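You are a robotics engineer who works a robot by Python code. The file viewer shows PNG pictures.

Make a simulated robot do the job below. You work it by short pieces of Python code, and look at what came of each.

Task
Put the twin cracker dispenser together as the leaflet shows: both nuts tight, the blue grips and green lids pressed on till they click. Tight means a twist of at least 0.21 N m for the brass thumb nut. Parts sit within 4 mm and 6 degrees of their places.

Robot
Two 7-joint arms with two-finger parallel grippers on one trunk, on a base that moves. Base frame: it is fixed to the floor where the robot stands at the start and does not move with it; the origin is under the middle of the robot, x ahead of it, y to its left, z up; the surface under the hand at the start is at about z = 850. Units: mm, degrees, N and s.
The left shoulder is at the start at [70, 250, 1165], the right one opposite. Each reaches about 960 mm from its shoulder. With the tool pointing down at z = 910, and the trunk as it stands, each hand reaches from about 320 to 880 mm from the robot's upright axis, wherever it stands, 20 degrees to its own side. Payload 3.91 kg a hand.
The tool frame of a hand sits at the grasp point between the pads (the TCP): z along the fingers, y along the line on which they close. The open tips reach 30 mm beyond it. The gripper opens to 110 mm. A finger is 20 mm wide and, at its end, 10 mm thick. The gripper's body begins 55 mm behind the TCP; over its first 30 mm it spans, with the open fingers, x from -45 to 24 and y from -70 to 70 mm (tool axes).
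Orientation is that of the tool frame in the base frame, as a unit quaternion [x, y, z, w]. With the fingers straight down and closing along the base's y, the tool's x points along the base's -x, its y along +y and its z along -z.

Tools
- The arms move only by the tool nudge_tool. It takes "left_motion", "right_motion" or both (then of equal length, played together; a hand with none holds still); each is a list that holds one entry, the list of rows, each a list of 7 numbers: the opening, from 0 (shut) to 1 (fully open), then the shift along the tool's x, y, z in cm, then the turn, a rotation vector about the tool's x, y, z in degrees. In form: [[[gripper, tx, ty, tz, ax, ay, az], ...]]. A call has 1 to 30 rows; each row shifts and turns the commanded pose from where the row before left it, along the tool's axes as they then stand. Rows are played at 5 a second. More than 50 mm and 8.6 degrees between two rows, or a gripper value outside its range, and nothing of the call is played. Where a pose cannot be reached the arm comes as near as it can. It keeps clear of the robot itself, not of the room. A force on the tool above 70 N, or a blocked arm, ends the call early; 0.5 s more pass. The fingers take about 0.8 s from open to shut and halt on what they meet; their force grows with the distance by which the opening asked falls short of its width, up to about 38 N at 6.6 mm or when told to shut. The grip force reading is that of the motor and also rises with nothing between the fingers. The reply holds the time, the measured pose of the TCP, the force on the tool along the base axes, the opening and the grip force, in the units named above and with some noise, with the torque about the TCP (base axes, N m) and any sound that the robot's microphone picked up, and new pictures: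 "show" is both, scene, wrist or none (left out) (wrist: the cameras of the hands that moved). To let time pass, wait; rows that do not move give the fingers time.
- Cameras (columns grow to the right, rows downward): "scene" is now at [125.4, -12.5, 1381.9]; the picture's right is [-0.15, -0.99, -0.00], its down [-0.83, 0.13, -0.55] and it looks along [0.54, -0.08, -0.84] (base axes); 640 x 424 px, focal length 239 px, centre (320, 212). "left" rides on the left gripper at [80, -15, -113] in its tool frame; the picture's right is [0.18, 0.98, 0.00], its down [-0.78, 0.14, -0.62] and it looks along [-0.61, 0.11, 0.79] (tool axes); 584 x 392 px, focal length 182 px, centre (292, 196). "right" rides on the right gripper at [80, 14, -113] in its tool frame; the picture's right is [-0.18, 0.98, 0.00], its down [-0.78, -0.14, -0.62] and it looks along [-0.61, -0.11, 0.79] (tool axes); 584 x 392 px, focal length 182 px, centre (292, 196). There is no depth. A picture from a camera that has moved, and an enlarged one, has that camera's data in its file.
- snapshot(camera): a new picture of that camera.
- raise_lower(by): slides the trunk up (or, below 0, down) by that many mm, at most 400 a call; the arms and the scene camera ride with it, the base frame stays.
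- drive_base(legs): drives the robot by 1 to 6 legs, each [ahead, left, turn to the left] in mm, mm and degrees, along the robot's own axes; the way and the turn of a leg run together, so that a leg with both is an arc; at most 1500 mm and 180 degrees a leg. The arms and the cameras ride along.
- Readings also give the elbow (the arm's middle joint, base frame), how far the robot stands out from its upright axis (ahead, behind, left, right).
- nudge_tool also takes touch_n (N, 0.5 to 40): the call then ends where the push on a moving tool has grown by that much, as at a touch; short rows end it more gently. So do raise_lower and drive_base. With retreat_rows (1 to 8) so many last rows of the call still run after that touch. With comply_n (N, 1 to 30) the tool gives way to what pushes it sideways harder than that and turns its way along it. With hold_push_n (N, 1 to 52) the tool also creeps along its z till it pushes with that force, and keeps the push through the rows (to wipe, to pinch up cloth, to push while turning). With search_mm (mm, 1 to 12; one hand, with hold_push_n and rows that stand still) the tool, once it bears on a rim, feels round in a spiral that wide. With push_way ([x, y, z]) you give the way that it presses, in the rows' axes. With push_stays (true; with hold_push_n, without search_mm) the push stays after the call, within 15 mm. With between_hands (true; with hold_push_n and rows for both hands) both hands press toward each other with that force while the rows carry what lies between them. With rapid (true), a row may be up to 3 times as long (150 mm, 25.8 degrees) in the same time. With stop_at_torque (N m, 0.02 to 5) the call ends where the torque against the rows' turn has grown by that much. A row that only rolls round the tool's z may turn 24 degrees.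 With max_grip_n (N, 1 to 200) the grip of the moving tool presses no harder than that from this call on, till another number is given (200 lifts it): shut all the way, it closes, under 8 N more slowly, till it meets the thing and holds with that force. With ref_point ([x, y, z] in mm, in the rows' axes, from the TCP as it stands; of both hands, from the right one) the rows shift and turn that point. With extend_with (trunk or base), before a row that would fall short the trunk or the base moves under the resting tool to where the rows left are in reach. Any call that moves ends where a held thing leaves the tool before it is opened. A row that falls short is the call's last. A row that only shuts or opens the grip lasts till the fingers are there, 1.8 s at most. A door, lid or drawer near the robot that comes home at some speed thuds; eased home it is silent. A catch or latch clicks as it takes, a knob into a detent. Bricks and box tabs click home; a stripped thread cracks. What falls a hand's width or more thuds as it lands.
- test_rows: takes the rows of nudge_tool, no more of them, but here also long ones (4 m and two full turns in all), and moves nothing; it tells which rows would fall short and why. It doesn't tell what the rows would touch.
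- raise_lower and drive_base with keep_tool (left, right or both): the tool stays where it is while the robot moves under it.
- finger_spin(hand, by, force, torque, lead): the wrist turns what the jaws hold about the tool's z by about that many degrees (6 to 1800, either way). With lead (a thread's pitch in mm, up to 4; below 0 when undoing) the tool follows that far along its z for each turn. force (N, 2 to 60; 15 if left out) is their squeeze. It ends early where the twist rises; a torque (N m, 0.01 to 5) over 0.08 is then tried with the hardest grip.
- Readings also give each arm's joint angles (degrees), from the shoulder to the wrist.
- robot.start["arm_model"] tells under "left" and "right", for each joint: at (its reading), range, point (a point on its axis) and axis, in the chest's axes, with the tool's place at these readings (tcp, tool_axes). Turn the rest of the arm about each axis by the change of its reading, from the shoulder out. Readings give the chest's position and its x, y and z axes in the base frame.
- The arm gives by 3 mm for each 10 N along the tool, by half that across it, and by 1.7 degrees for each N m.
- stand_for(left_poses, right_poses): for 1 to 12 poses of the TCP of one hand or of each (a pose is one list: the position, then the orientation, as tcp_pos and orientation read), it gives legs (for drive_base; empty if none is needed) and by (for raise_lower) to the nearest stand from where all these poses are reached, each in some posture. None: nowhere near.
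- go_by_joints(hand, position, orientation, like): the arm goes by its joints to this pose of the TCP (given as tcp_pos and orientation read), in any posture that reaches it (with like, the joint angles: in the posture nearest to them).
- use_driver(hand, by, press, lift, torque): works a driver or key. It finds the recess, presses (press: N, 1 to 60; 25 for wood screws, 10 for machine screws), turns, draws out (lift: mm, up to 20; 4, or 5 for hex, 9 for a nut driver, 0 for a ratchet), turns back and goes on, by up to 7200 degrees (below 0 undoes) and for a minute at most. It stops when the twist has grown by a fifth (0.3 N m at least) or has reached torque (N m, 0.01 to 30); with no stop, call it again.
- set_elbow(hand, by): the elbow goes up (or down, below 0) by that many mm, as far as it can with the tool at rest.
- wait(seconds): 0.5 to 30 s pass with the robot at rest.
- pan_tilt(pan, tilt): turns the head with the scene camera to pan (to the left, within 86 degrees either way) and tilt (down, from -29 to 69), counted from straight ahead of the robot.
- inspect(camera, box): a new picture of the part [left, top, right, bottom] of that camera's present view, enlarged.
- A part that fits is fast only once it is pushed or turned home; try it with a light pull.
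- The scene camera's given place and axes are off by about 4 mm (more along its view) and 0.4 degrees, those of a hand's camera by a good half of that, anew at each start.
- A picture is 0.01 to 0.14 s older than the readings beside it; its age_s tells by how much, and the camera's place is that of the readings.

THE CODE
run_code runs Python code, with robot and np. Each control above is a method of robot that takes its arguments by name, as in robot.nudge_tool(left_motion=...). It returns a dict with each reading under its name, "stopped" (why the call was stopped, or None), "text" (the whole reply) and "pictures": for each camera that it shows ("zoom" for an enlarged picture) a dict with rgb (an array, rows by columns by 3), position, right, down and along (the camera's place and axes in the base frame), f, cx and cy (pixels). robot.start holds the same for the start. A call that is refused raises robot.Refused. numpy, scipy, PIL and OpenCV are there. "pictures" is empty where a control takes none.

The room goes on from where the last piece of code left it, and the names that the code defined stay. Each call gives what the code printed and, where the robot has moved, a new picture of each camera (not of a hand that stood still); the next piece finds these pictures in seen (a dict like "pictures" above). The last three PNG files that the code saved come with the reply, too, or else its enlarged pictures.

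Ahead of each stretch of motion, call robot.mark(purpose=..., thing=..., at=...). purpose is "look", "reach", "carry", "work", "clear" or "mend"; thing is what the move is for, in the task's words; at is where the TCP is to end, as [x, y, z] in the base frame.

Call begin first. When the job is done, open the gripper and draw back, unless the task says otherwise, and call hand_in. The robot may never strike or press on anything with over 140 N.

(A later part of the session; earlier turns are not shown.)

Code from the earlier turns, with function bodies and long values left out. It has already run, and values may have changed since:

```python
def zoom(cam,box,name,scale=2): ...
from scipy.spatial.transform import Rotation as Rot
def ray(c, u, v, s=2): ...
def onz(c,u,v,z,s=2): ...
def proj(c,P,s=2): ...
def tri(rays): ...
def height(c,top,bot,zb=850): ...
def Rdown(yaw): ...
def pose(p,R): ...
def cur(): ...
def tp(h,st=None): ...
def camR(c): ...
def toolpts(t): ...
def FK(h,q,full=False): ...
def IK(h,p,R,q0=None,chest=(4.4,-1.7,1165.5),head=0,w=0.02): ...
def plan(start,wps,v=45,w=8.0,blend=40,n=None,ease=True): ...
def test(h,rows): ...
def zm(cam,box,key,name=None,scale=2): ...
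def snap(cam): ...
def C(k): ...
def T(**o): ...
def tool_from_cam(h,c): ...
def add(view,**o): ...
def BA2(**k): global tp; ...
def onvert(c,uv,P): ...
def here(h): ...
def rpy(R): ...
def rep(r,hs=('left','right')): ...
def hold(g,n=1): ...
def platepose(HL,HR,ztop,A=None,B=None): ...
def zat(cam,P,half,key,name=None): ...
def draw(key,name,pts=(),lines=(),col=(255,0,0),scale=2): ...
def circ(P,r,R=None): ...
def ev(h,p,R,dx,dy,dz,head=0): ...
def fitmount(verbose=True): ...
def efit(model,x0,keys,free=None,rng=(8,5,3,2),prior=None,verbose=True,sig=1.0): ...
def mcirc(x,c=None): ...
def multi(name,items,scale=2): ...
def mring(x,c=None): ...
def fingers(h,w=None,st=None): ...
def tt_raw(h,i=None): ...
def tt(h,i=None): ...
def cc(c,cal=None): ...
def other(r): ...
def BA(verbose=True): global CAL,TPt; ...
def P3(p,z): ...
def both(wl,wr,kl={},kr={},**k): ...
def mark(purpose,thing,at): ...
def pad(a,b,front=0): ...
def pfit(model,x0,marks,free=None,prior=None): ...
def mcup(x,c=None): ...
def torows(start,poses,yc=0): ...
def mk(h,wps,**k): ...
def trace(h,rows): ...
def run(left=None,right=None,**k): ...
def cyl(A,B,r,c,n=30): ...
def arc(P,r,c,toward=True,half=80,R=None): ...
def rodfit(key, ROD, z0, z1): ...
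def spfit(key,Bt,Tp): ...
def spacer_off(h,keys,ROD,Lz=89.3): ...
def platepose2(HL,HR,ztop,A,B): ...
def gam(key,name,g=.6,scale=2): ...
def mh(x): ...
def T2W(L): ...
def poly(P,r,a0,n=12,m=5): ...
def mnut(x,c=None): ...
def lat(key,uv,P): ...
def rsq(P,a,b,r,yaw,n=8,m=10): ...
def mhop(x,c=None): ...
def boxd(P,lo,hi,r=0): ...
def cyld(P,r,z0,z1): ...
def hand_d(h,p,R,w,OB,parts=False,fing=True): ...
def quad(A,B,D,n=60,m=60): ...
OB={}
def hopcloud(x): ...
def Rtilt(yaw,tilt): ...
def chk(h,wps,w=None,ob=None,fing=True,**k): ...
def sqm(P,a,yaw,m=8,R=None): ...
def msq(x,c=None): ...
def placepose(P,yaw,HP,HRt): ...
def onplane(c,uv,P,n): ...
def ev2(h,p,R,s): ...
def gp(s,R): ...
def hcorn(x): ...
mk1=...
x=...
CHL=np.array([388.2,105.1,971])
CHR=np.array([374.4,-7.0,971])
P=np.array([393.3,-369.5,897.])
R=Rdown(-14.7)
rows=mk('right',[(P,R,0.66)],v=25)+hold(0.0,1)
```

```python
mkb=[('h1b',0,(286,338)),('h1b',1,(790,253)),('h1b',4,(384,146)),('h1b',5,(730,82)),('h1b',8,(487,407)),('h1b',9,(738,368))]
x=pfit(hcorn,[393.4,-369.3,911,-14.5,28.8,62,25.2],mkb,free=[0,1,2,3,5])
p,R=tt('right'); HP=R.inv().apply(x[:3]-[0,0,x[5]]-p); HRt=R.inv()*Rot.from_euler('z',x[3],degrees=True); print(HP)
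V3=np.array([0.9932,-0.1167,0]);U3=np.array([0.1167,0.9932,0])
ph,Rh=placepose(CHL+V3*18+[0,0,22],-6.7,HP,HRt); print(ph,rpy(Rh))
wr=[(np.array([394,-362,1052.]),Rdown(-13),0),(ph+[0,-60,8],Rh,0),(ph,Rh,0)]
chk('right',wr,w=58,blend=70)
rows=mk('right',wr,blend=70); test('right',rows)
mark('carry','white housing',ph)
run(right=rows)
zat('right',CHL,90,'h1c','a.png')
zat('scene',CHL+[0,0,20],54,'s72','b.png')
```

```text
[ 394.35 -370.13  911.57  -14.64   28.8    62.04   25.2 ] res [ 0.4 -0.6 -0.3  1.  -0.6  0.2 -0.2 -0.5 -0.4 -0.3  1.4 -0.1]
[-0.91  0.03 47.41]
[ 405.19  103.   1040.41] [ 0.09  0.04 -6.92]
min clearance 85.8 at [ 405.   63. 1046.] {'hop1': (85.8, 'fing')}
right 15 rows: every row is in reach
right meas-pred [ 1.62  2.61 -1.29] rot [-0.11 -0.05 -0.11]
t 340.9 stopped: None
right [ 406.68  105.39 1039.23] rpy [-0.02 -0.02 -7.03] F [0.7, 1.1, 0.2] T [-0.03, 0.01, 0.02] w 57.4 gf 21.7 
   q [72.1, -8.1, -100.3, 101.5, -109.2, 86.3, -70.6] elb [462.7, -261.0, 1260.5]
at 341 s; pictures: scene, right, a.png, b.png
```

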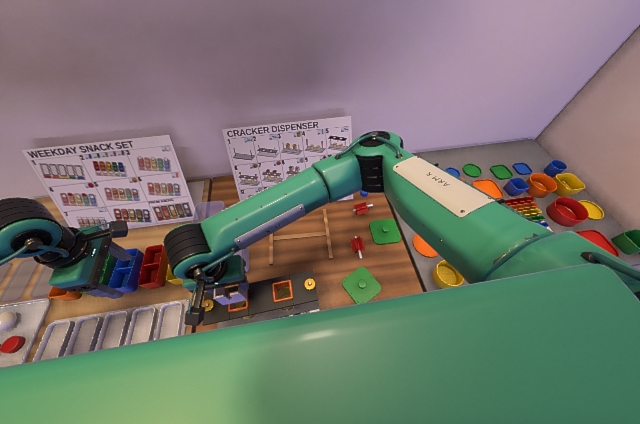

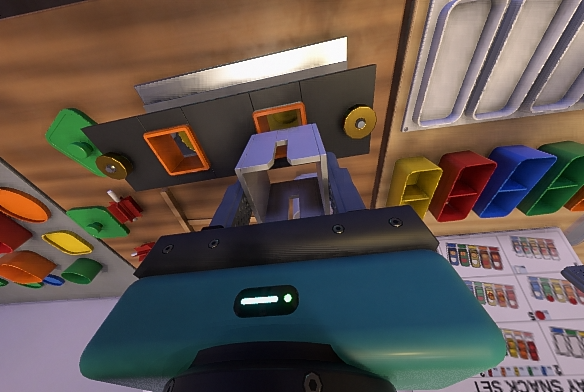

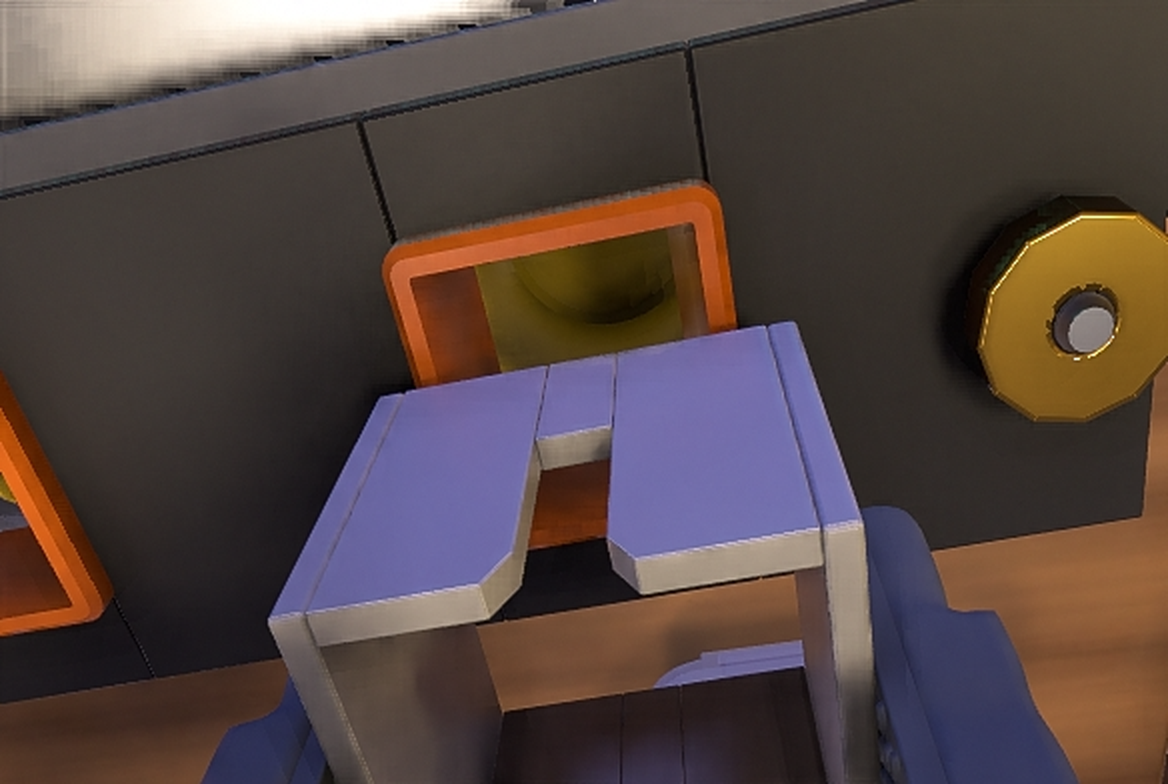

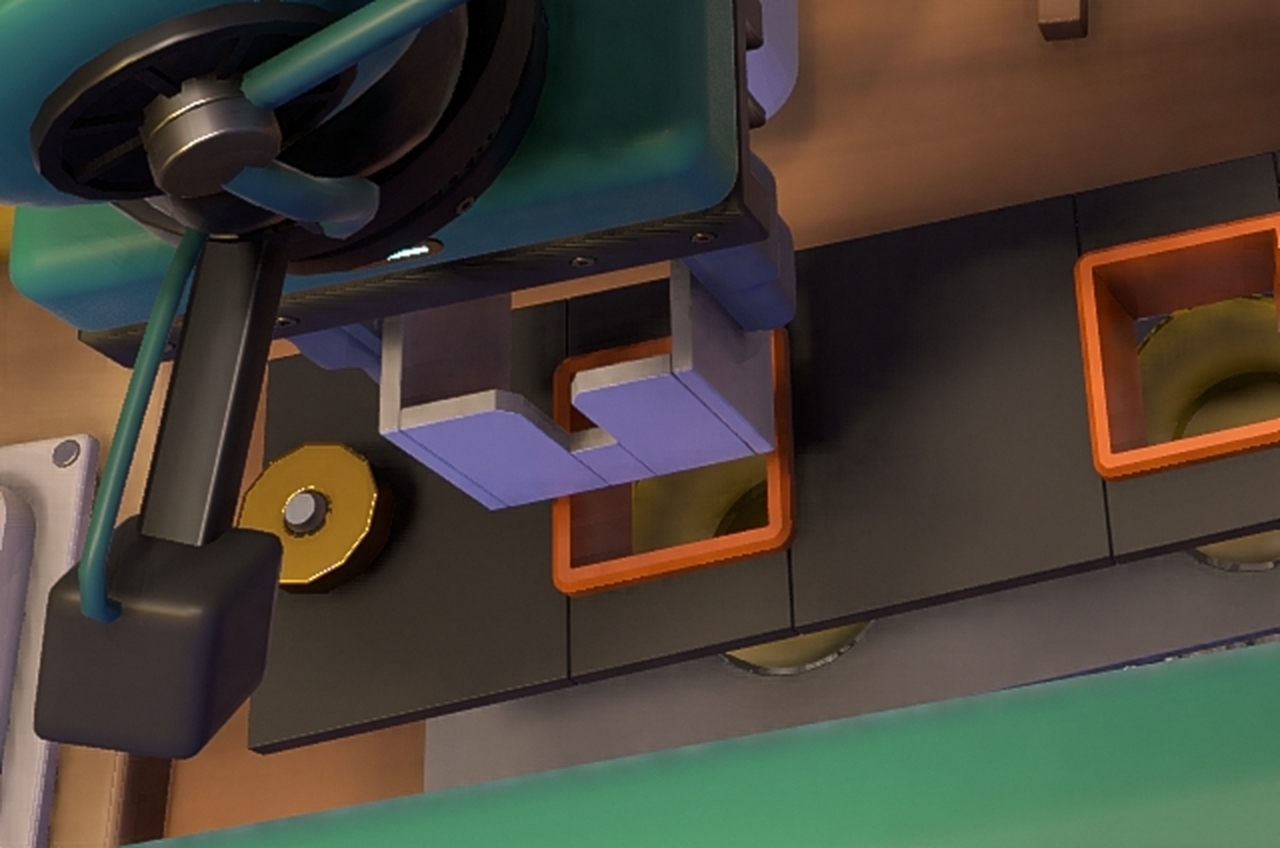

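```python
def ccorn(x):
    Rz=Rot.from_euler('z',x[3],degrees=True); a=20.6
    return [np.array(x[:3])[None]+Rz.apply([q]) for q in [(-a,-a,0),(-a,a,0),(a,a,0),(a,-a,0)]]
p,R=tt('right')
xh=pfit(hcorn,[*(p+[0,0,14.5]),-7,28.8,62,25.2],[('h1c',0,(269,617)),('h1c',1,(862,519)),('h1c',4,(381,397)),('h1c',5,(796,321)),('h1c',8,(503,711)),('h1c',9,(802,668))],free=[0,1,2,3])
xc=pfit(ccorn,[*CHL,-6.7],[('h1c',0,(410,278)),('h1c',1,(693,222))],free=[0,1,3])
xc2=pfit(ccorn,[*CHL,-6.7],[('h1c',0,(410,278)),('h1c',1,(693,222))],free=[0,1,2,3])
xs=pfit(hcorn,xh,[('s72',1,(382,433)),('s72',0,(672,373)),('s72',5,(490,509)),('s72',4,(774,449))],free=[0,1,3])
xcs=pfit(ccorn,[*CHL,-6.7],[('s72',1,(573,566)),('s72',0,(767,527))],free=[0,1,3])
print('hand',xc[:2]-xh[:2],'scene',xcs[:2]-xs[:2])
```

```text
[ 407.67  105.26 1048.74   -7.13   28.8    62.     25.2 ] res [-0.  -0.3  0.4  1.7  0.  -0.6 -1.6  0.5 -1.2 -0.1  2.5 -2.3]
[388.22 104.48 971.    -6.85] res [-0.2  0.1  0.2 -0. ]
[388.27 104.44 970.71  -6.85] res [-0. -0.  0. -0.]
[ 407.65  105.98 1048.74   -7.42   28.8    62.     25.2 ] res [-8.1 -0.4 13.9 -2.4 -2.9 -0.1 -3.4  2.5]
[388.44 104.54 971.    -7.98] res [-2.9 -0.1  2.9 -0.1]
hand [-19.45  -0.78] scene [-19.21  -1.45]
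at 341 s; pictures: none, as the robot has not moved
```

```python
def hcorn6(x):
    Rz=Rot.from_euler('z',x[3],degrees=True)*Rot.from_rotvec([x[7],x[8],0],degrees=True); a=x[4]; b=x[6]
    c=[(-a,-a,0),(-a,a,0),(a,a,0),(a,-a,0),(-a,-a,-x[5]),(-a,a,-x[5]),(a,a,-x[5]),(a,-a,-x[5]),(b,-b,-x[5]),(b,b,-x[5]),(-b,-b,-x[5]),(-b,b,-x[5])]
    return [np.array(x[:3])[None]+Rz.apply([q]) for q in c]
mh=[('h1c',0,(269,617)),('h1c',1,(862,519)),('h1c',4,(381,397)),('h1c',5,(796,321)),('h1c',8,(503,711)),('h1c',9,(802,668))]
xh6=pfit(hcorn6,list(xh)+[0,0],mh,free=[0,1,2,3,7,8])
xh6b=pfit(hcorn6,list(xh)+[0,0],mh+[('s72',1,(382,433)),('s72',0,(692,370)),('s72',5,(490,509)),('s72',4,(774,449))],free=[0,1,2,3,7,8])
zat('right',tt('right')[0]+[0,0,-7],110,'h1d','a.png')
print(cur()['right_wrist_force'],cur()['right_mean force'])
```

```text
[ 407.6   105.28 1048.78   -7.13   28.8    62.     25.2    -0.01   -0.13] res [-0.2 -1.   0.4  0.9  0.2 -0.1 -1.6  1.  -1.2  0.6  2.5 -1.6]
[ 407.58  105.2  1048.71   -7.11   28.8    62.     25.2     0.1    -0.16] res [-0.7 -1.6 -0.7  0.7  0.6 -0.3 -1.4  0.9 -0.8  0.3  2.8 -1.6 -2.9 -0.6 -0.8 -1.1  1.4 -1.   0.8  0.2]
Traceback (most recent call last):
  File "code119", line 10, in <module>
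    print(cur()['right_wrist_force'],cur()['right_mean force'])
                                     ~~~~~^^^^^^^^^^^^^^^^^^^^
KeyError: 'right_mean force'
at 341 s; pictures: a.png
```

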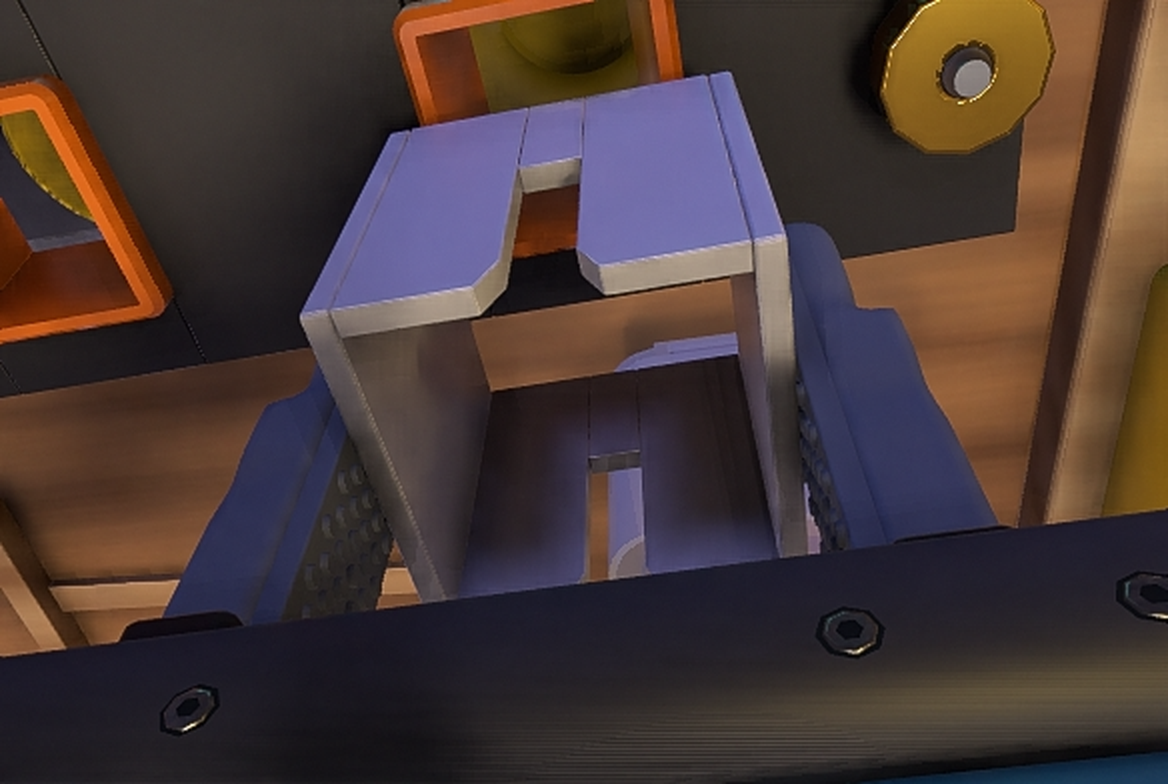

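```python
p,R=tt('right'); R2=Rot.from_euler('z',0.3,degrees=True)*R
d=np.array([-19.4,-0.85,0])
p1=p+d+[0,0,-10]; p2=p+d+[0,0,-23.5]
mark('carry','white housing',p2)
rows=mk('right',[(p1,R2,0),(p2,R2,0)],v=5,blend=4)
run(right=rows,touch_n=4)
zat('right',CHL+[0,0,20],100,'h1e','a.png')
zat('scene',CHL+[0,0,20],54,'s73','b.png')
print(p2)
```

```text
right meas-pred [ 0.52 -1.41  1.87] rot [-0.11 -0.09  0.18]
t 343.4 stopped: stopped in row 9 (right hand): the force on the tool changed by as much as was asked; the commanded pose now lies on the row's line, as far along as the tool got
right [ 387.79  103.13 1017.6 ] rpy [-0.11 -0.12 -6.55] F [0.8, 0.2, -0.1] T [-0.02, -0.04, -0.01] w 57.4 gf 22.7 
   q [70.4, -8.4, -102.9, 102.5, -111.4, 85.1, -68.8] elb [460.5, -260.0, 1247.9]
[ 387.28  104.54 1015.73]
at 343 s; pictures: scene, right, a.png, b.png
```

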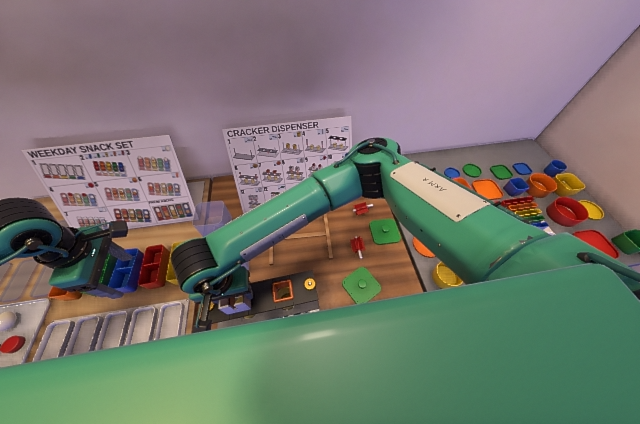

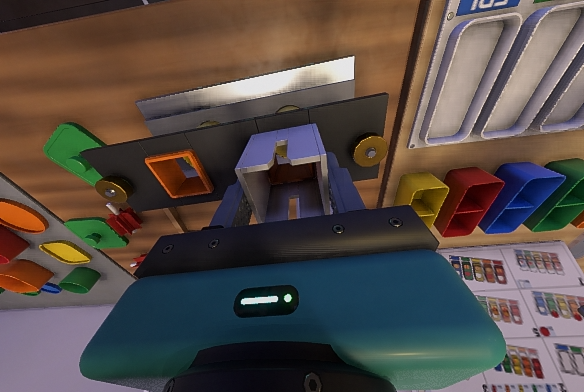

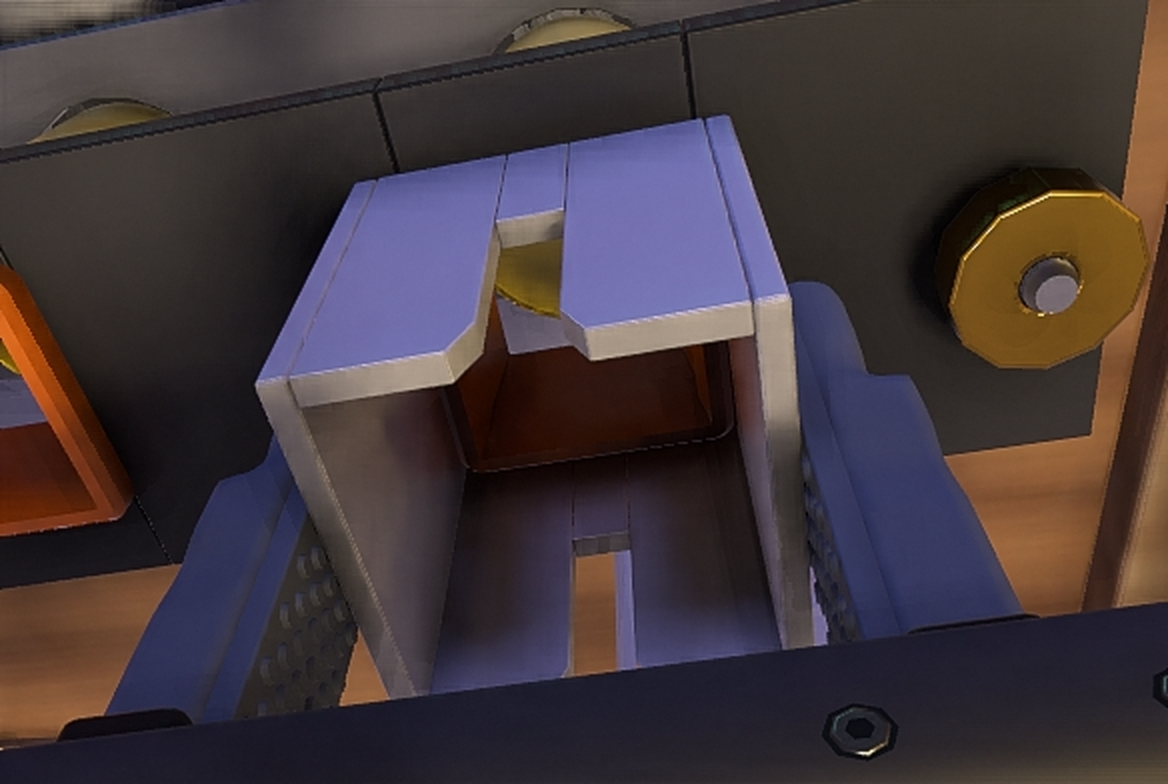

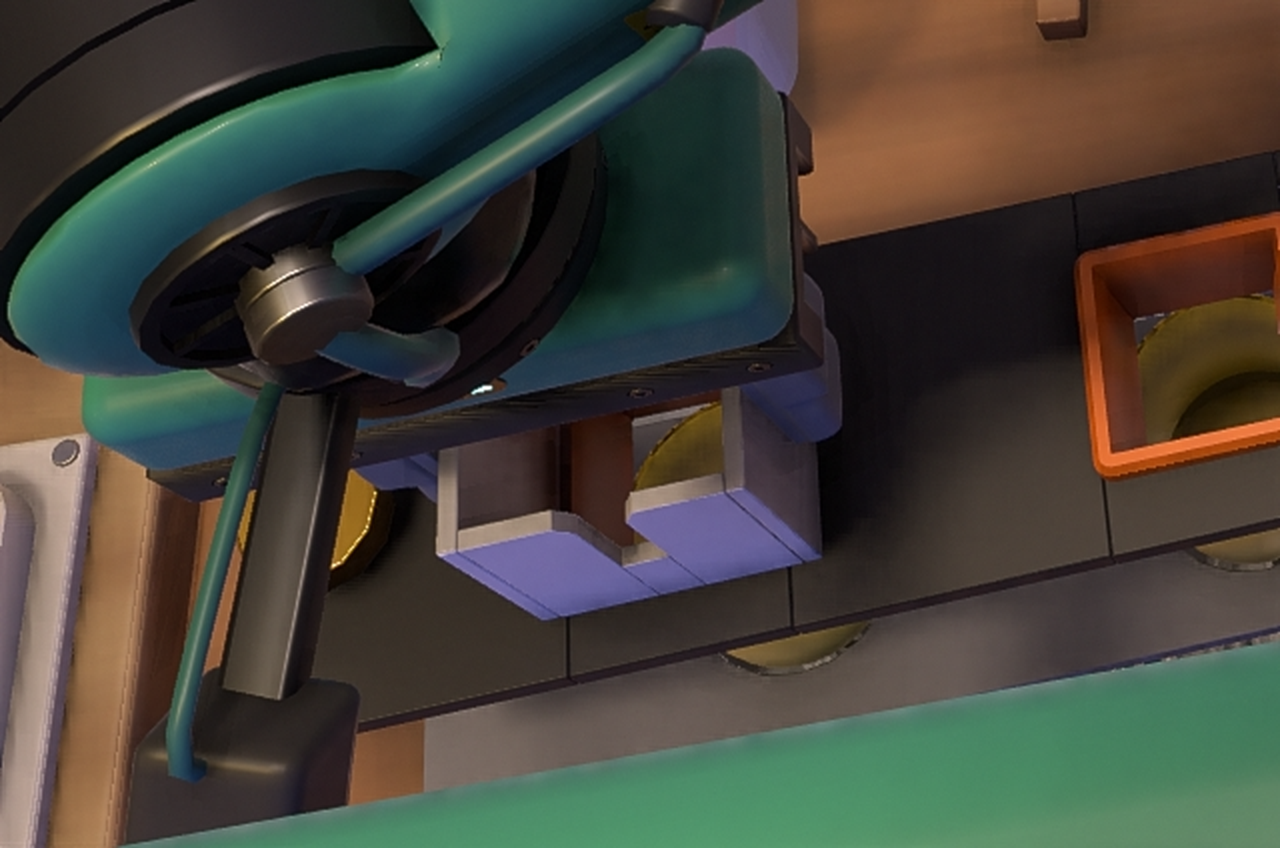

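```python
mh=[('h1e',0,(256,383)),('h1e',1,(790,294)),('h1e',4,(356,183)),('h1e',5,(729,114))]
ms=[('s73',1,(437,553)),('s73',0,(743,484)),('s73',5,(546,619)),('s73',4,(821,557))]
x=pfit(hcorn6,[388,104,1028,-6.7,28.8,62,25.2,0,0],mh+ms,free=[0,1,2,3,7,8])
x=pfit(hcorn6,[388,104,1028,-6.7,28.8,62,25.2,0,0],mh,free=[0,1,2,3])
print(tt('right')[0])
print(T(h1e=(377,86),s73=(792,629)),T(h1e=(684,26),s73=(569,680)))
```

```text
[ 388.64  103.49 1028.13   -6.39   28.8    62.     25.2    -0.1     0.01] res [-0.3  1.8  4.   1.6  0.8  0.6  1.9 -0.1  2.8  2.4  3.6  3.2  0.3  1.   4.3 -0. ]
[ 388.77  103.18 1027.34   -6.34   28.8    62.     25.2     0.      0.  ] res [-0.5 -0.1 -0.2  0.2  0.9  0.1  0.1 -0.3]
[ 387.79  103.13 1017.6 ]
(array([344.59,  86.85, 966.72]), [0.16, 0.16]) (array([349.04, 131.35, 968.95]), [0.11, 0.11])
at 343 s; pictures: none, as the robot has not moved
```

```python
S0=(55.3,-15,218,-9.4)
H2=np.array([750.8,-416.5,911.])
for yaw,ts in ((99.5,(0,8,15)),(-80.5,(-25,-30,-35,-40,-45)),(9.5,(0,))):
    for t in ts:
        R=Rtilt(yaw,t); p=H2+[0,0,-16]
        pl=CHR*[1,1,0]+[0,0,1010]
        print(yaw,t,hand_d('right',p,R,76,OB,True),ev2('right',p,R,S0),'| place',ev2('right',pl,Rtilt(-6.7,t),S0),ev2('right',pl,Rtilt(173.3,t),S0))
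zat('scene',[720,-400,880],54,'s73b','a.png')
```

```text
99.5 0 {'leaf1': (3.4, 'wrist'), 'wall': (51.4, 'body')}  34j4/  89 | place  27j4/ -65  27j4/ 112
99.5 8 {'leaf1': (23.0, 'wrist'), 'wall': (43.7, 'wrist')}  27j4/  80 | place  24j4/ -66  30j4/ 106
99.5 15 {'leaf1': (35.4, 'back'), 'wall': (36.4, 'wrist')}  17j4/  70 | place  22j4/ -59  32j2/ 100
-80.5 -25 {'leaf1': (-3.1, 'cam'), 'wall': (26.3, 'wrist')} X   8      | place  32j6/ -86  21j4/ 131
-80.5 -30 {'leaf1': (8.3, 'cam'), 'wall': (21.6, 'wrist')} X  15      | place  32j6/ -90  20j2/ 134
-80.5 -35 {'leaf1': (20.6, 'cam'), 'wall': (17.1, 'wrist')} X  21      | place  31j6/ -93  16j2/ 138
-80.5 -40 {'leaf1': (33.2, 'cam'), 'wall': (12.8, 'wrist')} X  28      | place  29j6/ -95  14j2/ 142
-80.5 -45 {'leaf1': (46.0, 'cam'), 'wall': (8.9, 'wrist')} X  35      | place  28j6/ -98  11j2/ 145
9.5 0 {'leaf1': (-2.1, 'body'), 'wall': (52.3, 'wrist')}   2j7/ 170 | place  27j4/ -65  27j4/ 112
at 343 s; pictures: a.png
```

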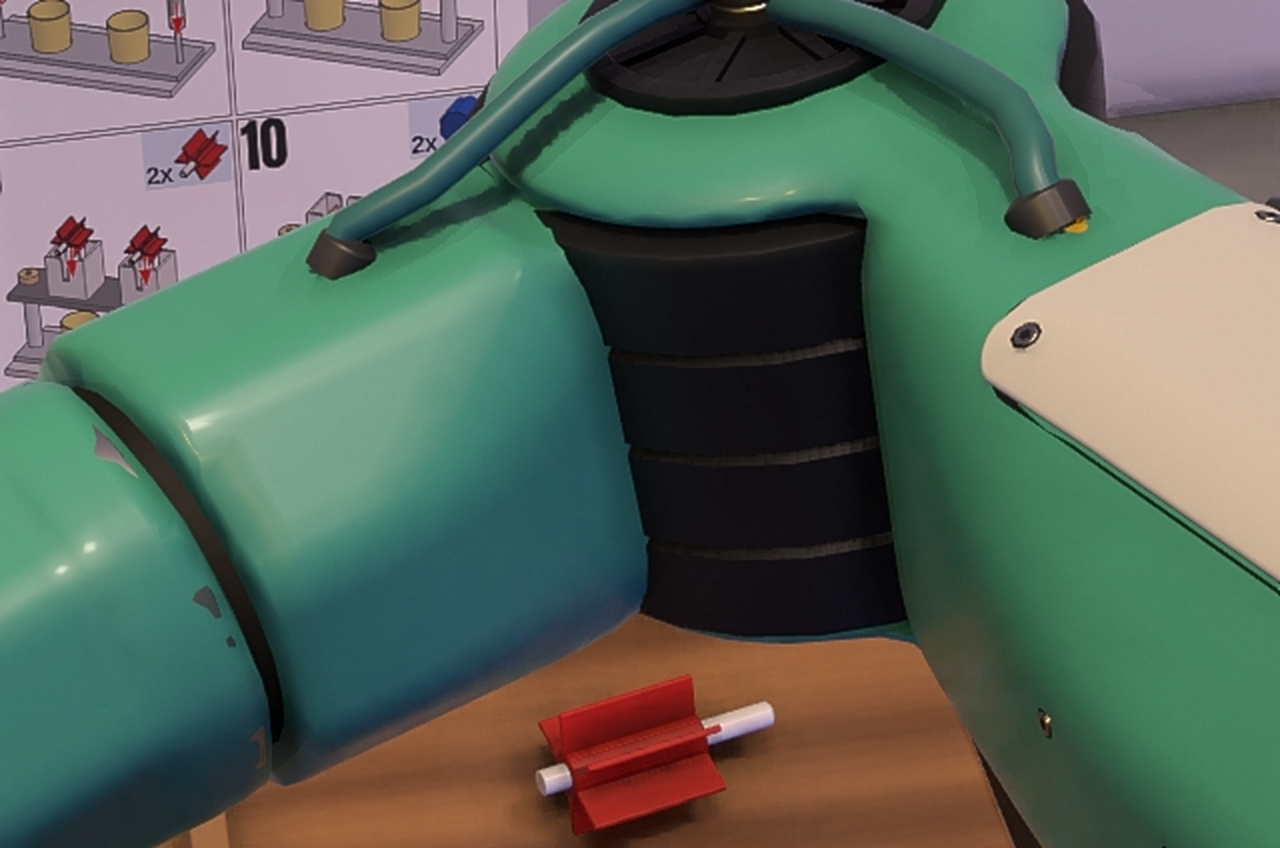

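```python
p,R=tt('right')
R2=Rtilt(99.5,8); hov=H2+[0,0,-16]-R2.apply([0,0,1])*70
print(hov)
w1=[(p,R,0.69),(p+[0,0,58],R,0.69),(p+[20,-40,75],Rdown(-28),0.7)]
rows=hold(0.69,1)+mk('right',[(p+[0,0,58],R,0.69),(p+[15,-35,72],Rdown(-28),0.7)],v=30,blend=14)
rows[0][0]=0.69
for r_ in rows: r_[0]=0.69
mark('clear','white housing',p+[15,-35,72])
run(right=rows)
wr=[(np.array([480,-130,1092.]),Rdown(-105),0.69),(np.array([580,-330,1085.]),Rdown(-180),0.69),(np.array([690,-440,1030.]),Rtilt(-245,6),0.69),(hov,R2,0.69)]
chk('right',wr,blend=60)
rows=mk('right',wr,blend=60,w=8.5); print(len(rows)); test('right',rows)
zat('scene',CHL+[0,0,20],54,'s74','a.png')
```

```text
[ 752.41 -426.11  964.32]
right meas-pred [-0.69  0.09 -0.87] rot [ 0.    0.12 -0.01]
t 345.6 stopped: None
right [ 402.23   68.21 1088.88] rpy [ -0.05   0.11 -28.01] F [0.5, -0.8, 0.6] T [0.01, -0.02, -0.03] w 76.4 gf 0.1 
   q [74.5, -3.1, -94.9, 109.4, -106.0, 91.4, -48.4] elb [467.3, -296.8, 1278.0]
min clearance 23.6 at [ 751. -427.  966.] {'leaf1': (23.6, 'back')}
30
right 30 rows: every row is in reach
at 346 s; pictures: scene, right, a.png
```

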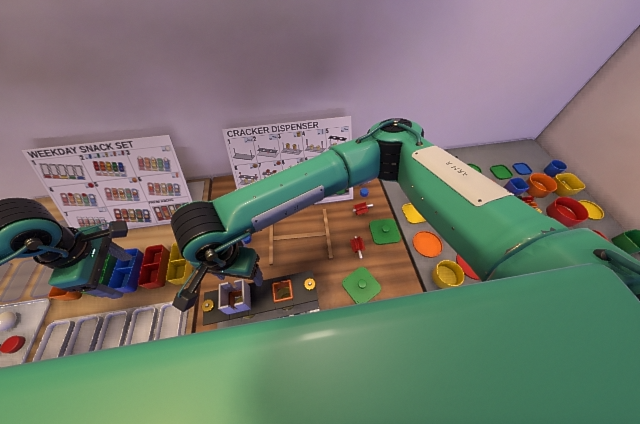

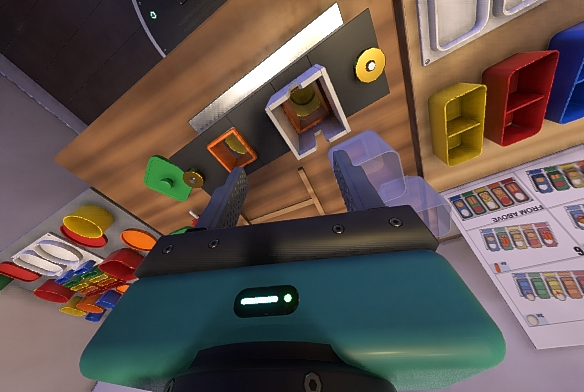

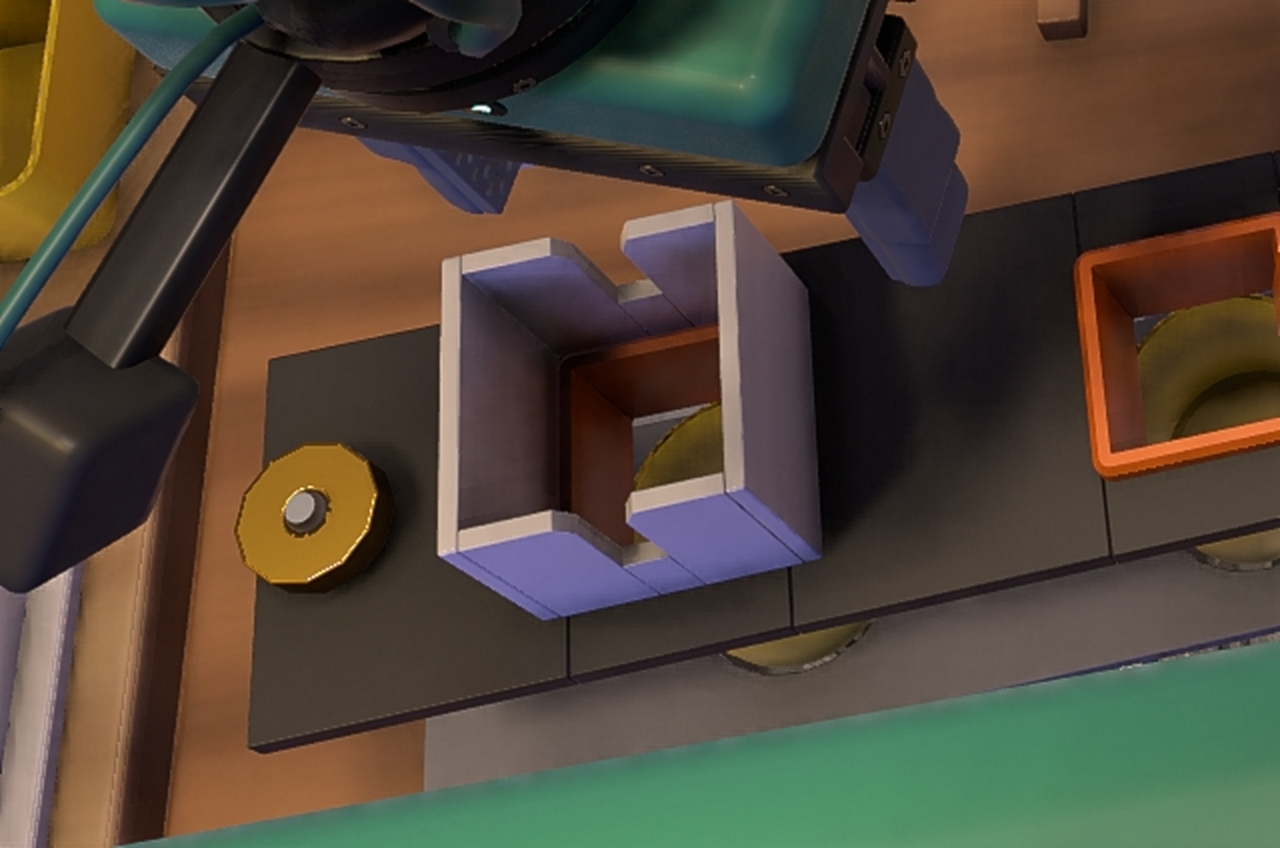

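```python
zat('right',CHL+[0,0,30],70,'h1f','b.png')
mark('reach','white housing',hov)
run(right=rows)
zat('right',H2+[0,0,-20],70,'h2a','a.png')
```

```text
right meas-pred [-3.48 -2.48  2.96] rot [-0.   -0.05 -0.02]
t 352.2 stopped: None
right [ 748.93 -428.59  967.28] rpy [-0.05 -7.99 99.49] F [-0.9, 0.1, -0.6] T [0.01, 0.03, 0.0] w 76.4 gf 0.0 
   q [63.7, 25.5, -67.6, 44.8, -105.8, 80.4, 86.3] elb [389.2, -482.0, 1228.8]
at 352 s; pictures: scene, right, b.png, a.png
```

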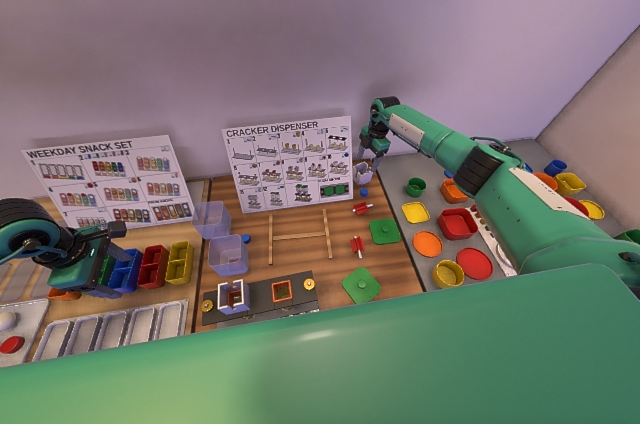

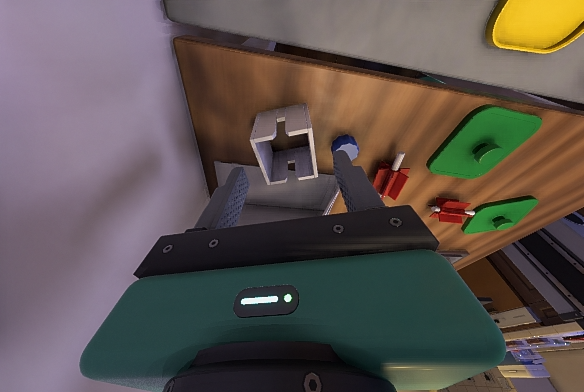

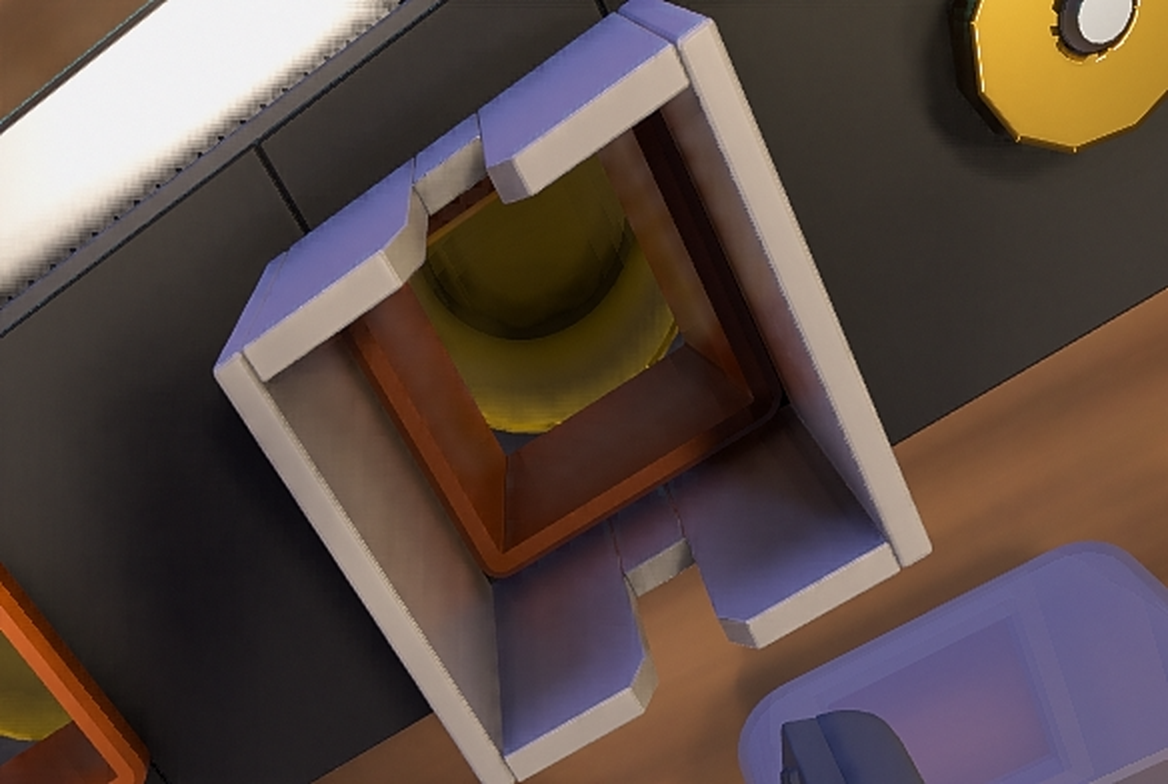

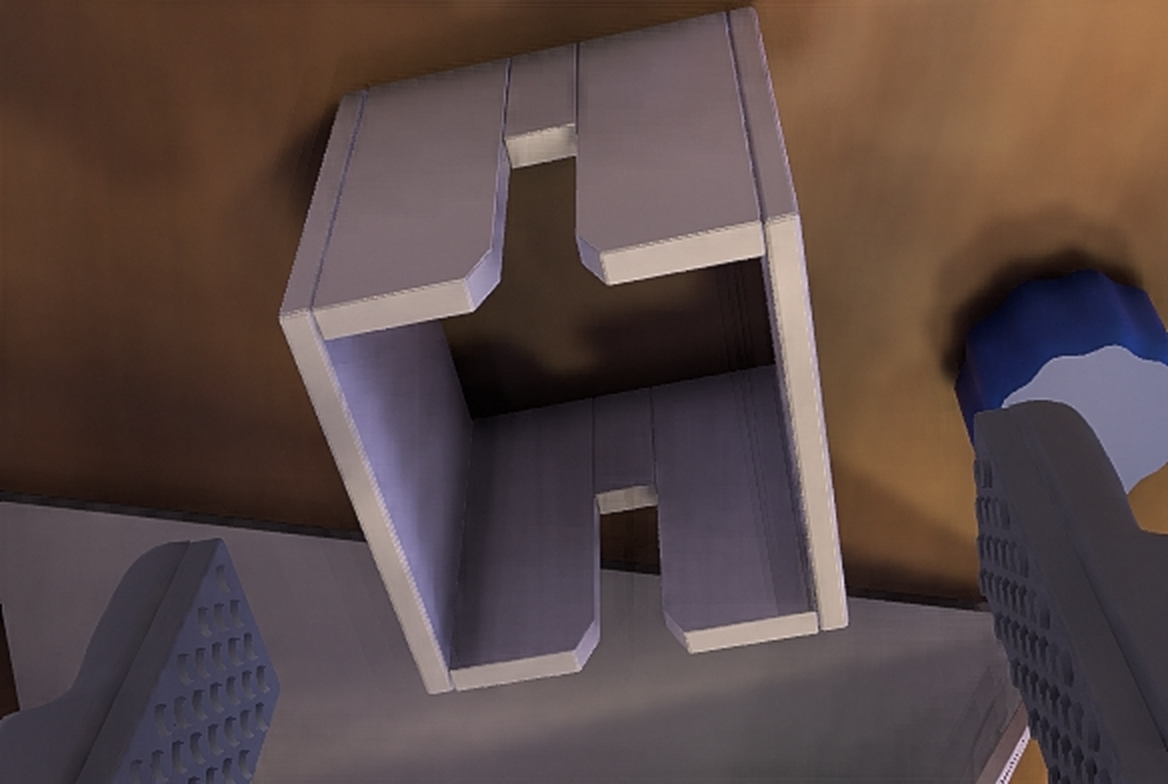

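```python
m2=[('h2a',0,(279,317)),('h2a',1,(800,212)),('h2a',2,(848,627)),('h2a',3,(430,693)),('h2a',4,(343,96)),('h2a',5,(755,5)),('h2a',8,(471,418)),('h2a',9,(776,363))]
H2x=pfit(hcorn,[750.8,-416,911,99.5,28.8,62,25.2],m2,free=[0,1,2,3,5])
mL=[('h1f',0,(214,373)),('h1f',1,(713,19)),('h1f',2,(932,551)),('s74',1,(437,553)),('s74',0,(743,484)),('s74',5,(546,619)),('s74',4,(821,557)),('s74',2,(442,260)),('s74',3,(733,199))]
HLx=pfit(hcorn,[388,104,1027,-6.7,28.8,62,25.2],mL,free=[0,1,2,3,5])
HLx2=pfit(hcorn,[388,104,1027,-6.7,28.8,62,25.2],mL[3:],free=[0,1,3,5])
zat('right',[688,-398,860],45,'g2a','a.png')
zat('right',[609,-358,868],50,'w2a','b.png')
zat('scene',[690,-390,900],54,'s75','c.png')
```

```text
[ 749.99 -416.13  911.59  100.45   28.8    62.09   25.2 ] res [ 1.  -1.3 -1.1  1.5  0.8 -1.1 -0.5  1.2 -0.  -2.6 -1.6  0.3  0.7  1.9  1.   0.4]
[ 388.27  103.17 1028.73   -6.39   28.8    60.74   25.2 ] res [-0.4  0.8  1.7 -1.8  6.   3.1  3.1  2.8  4.1  3.7 -1.8  0.2  3.  -0.8  2.6  0.1  1.9  0.2]
[ 389.43  104.16 1027.     -6.45   28.8    63.05   25.2 ] res [ 0.2  0.4  0.3  1.8 -1.1 -0.1  1.9 -0.4  0.1 -1.3 -1.5 -0.8]
at 352 s; pictures: a.png, b.png, c.png
```

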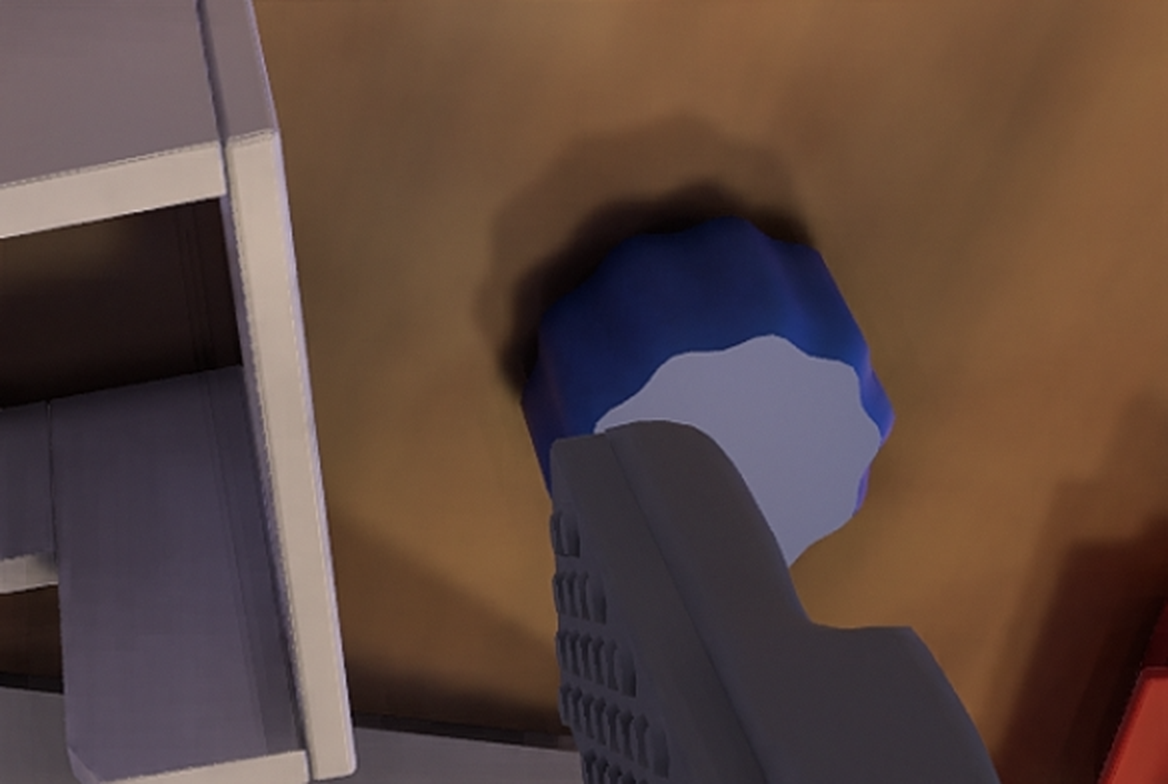

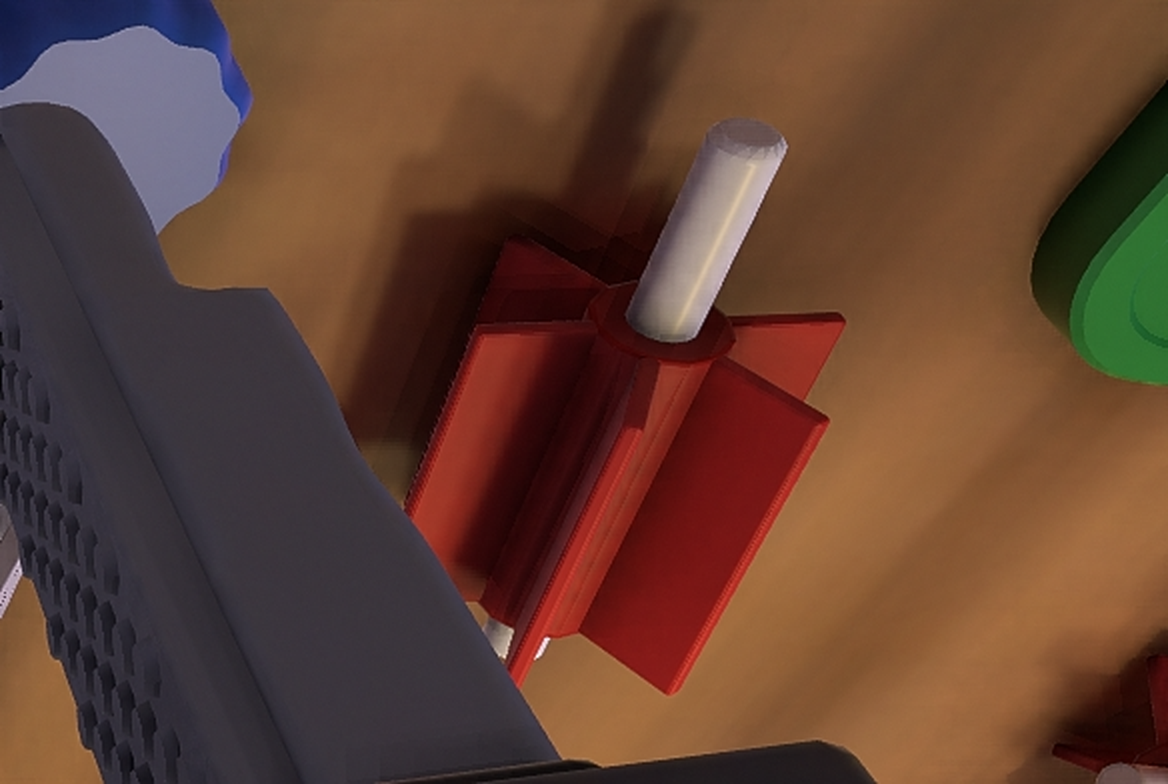

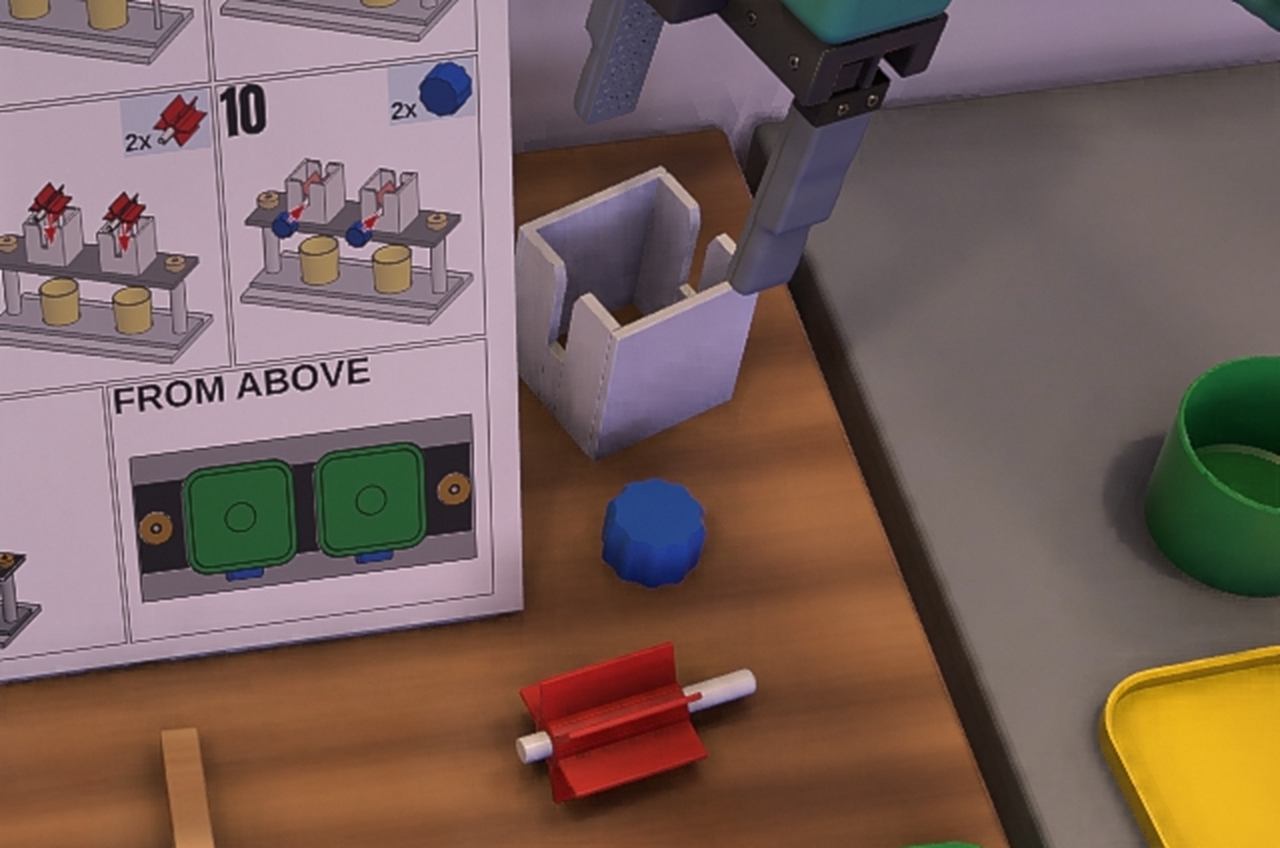

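```python
P=np.array([750.0,-416.6,901.5]);R=Rtilt(100.45,8)
mark('reach','white housing',P)
wr=[(P-R.apply([0,0,45]),R,0.67),(P,R,0.63)]
chk('right',wr)
rows=mk('right',wr,v=22,blend=8)+hold(0.0,2)
run(right=rows,max_grip_n=35)
zat('right',tt('right')[0]+[0,0,-7],110,'h2b','a.png')
```

```text
min clearance 22.6 at [ 751. -420.  925.] {'leaf1': (22.6, 'back')}
right meas-pred [ 0.96 -1.17 -1.42] rot [-0.07  0.09  0.04]
t 354.8 stopped: None
right [ 750.68 -417.43  900.49] rpy [  0.1   -7.95 100.48] F [-0.2, 0.0, 0.8] T [0.01, -0.05, -0.01] w 57.0 gf 37.4 
   q [61.2, 18.9, -68.5, 32.6, -106.1, 74.3, 79.8] elb [400.4, -443.1, 1205.3]
at 355 s; pictures: scene, right, a.png
```

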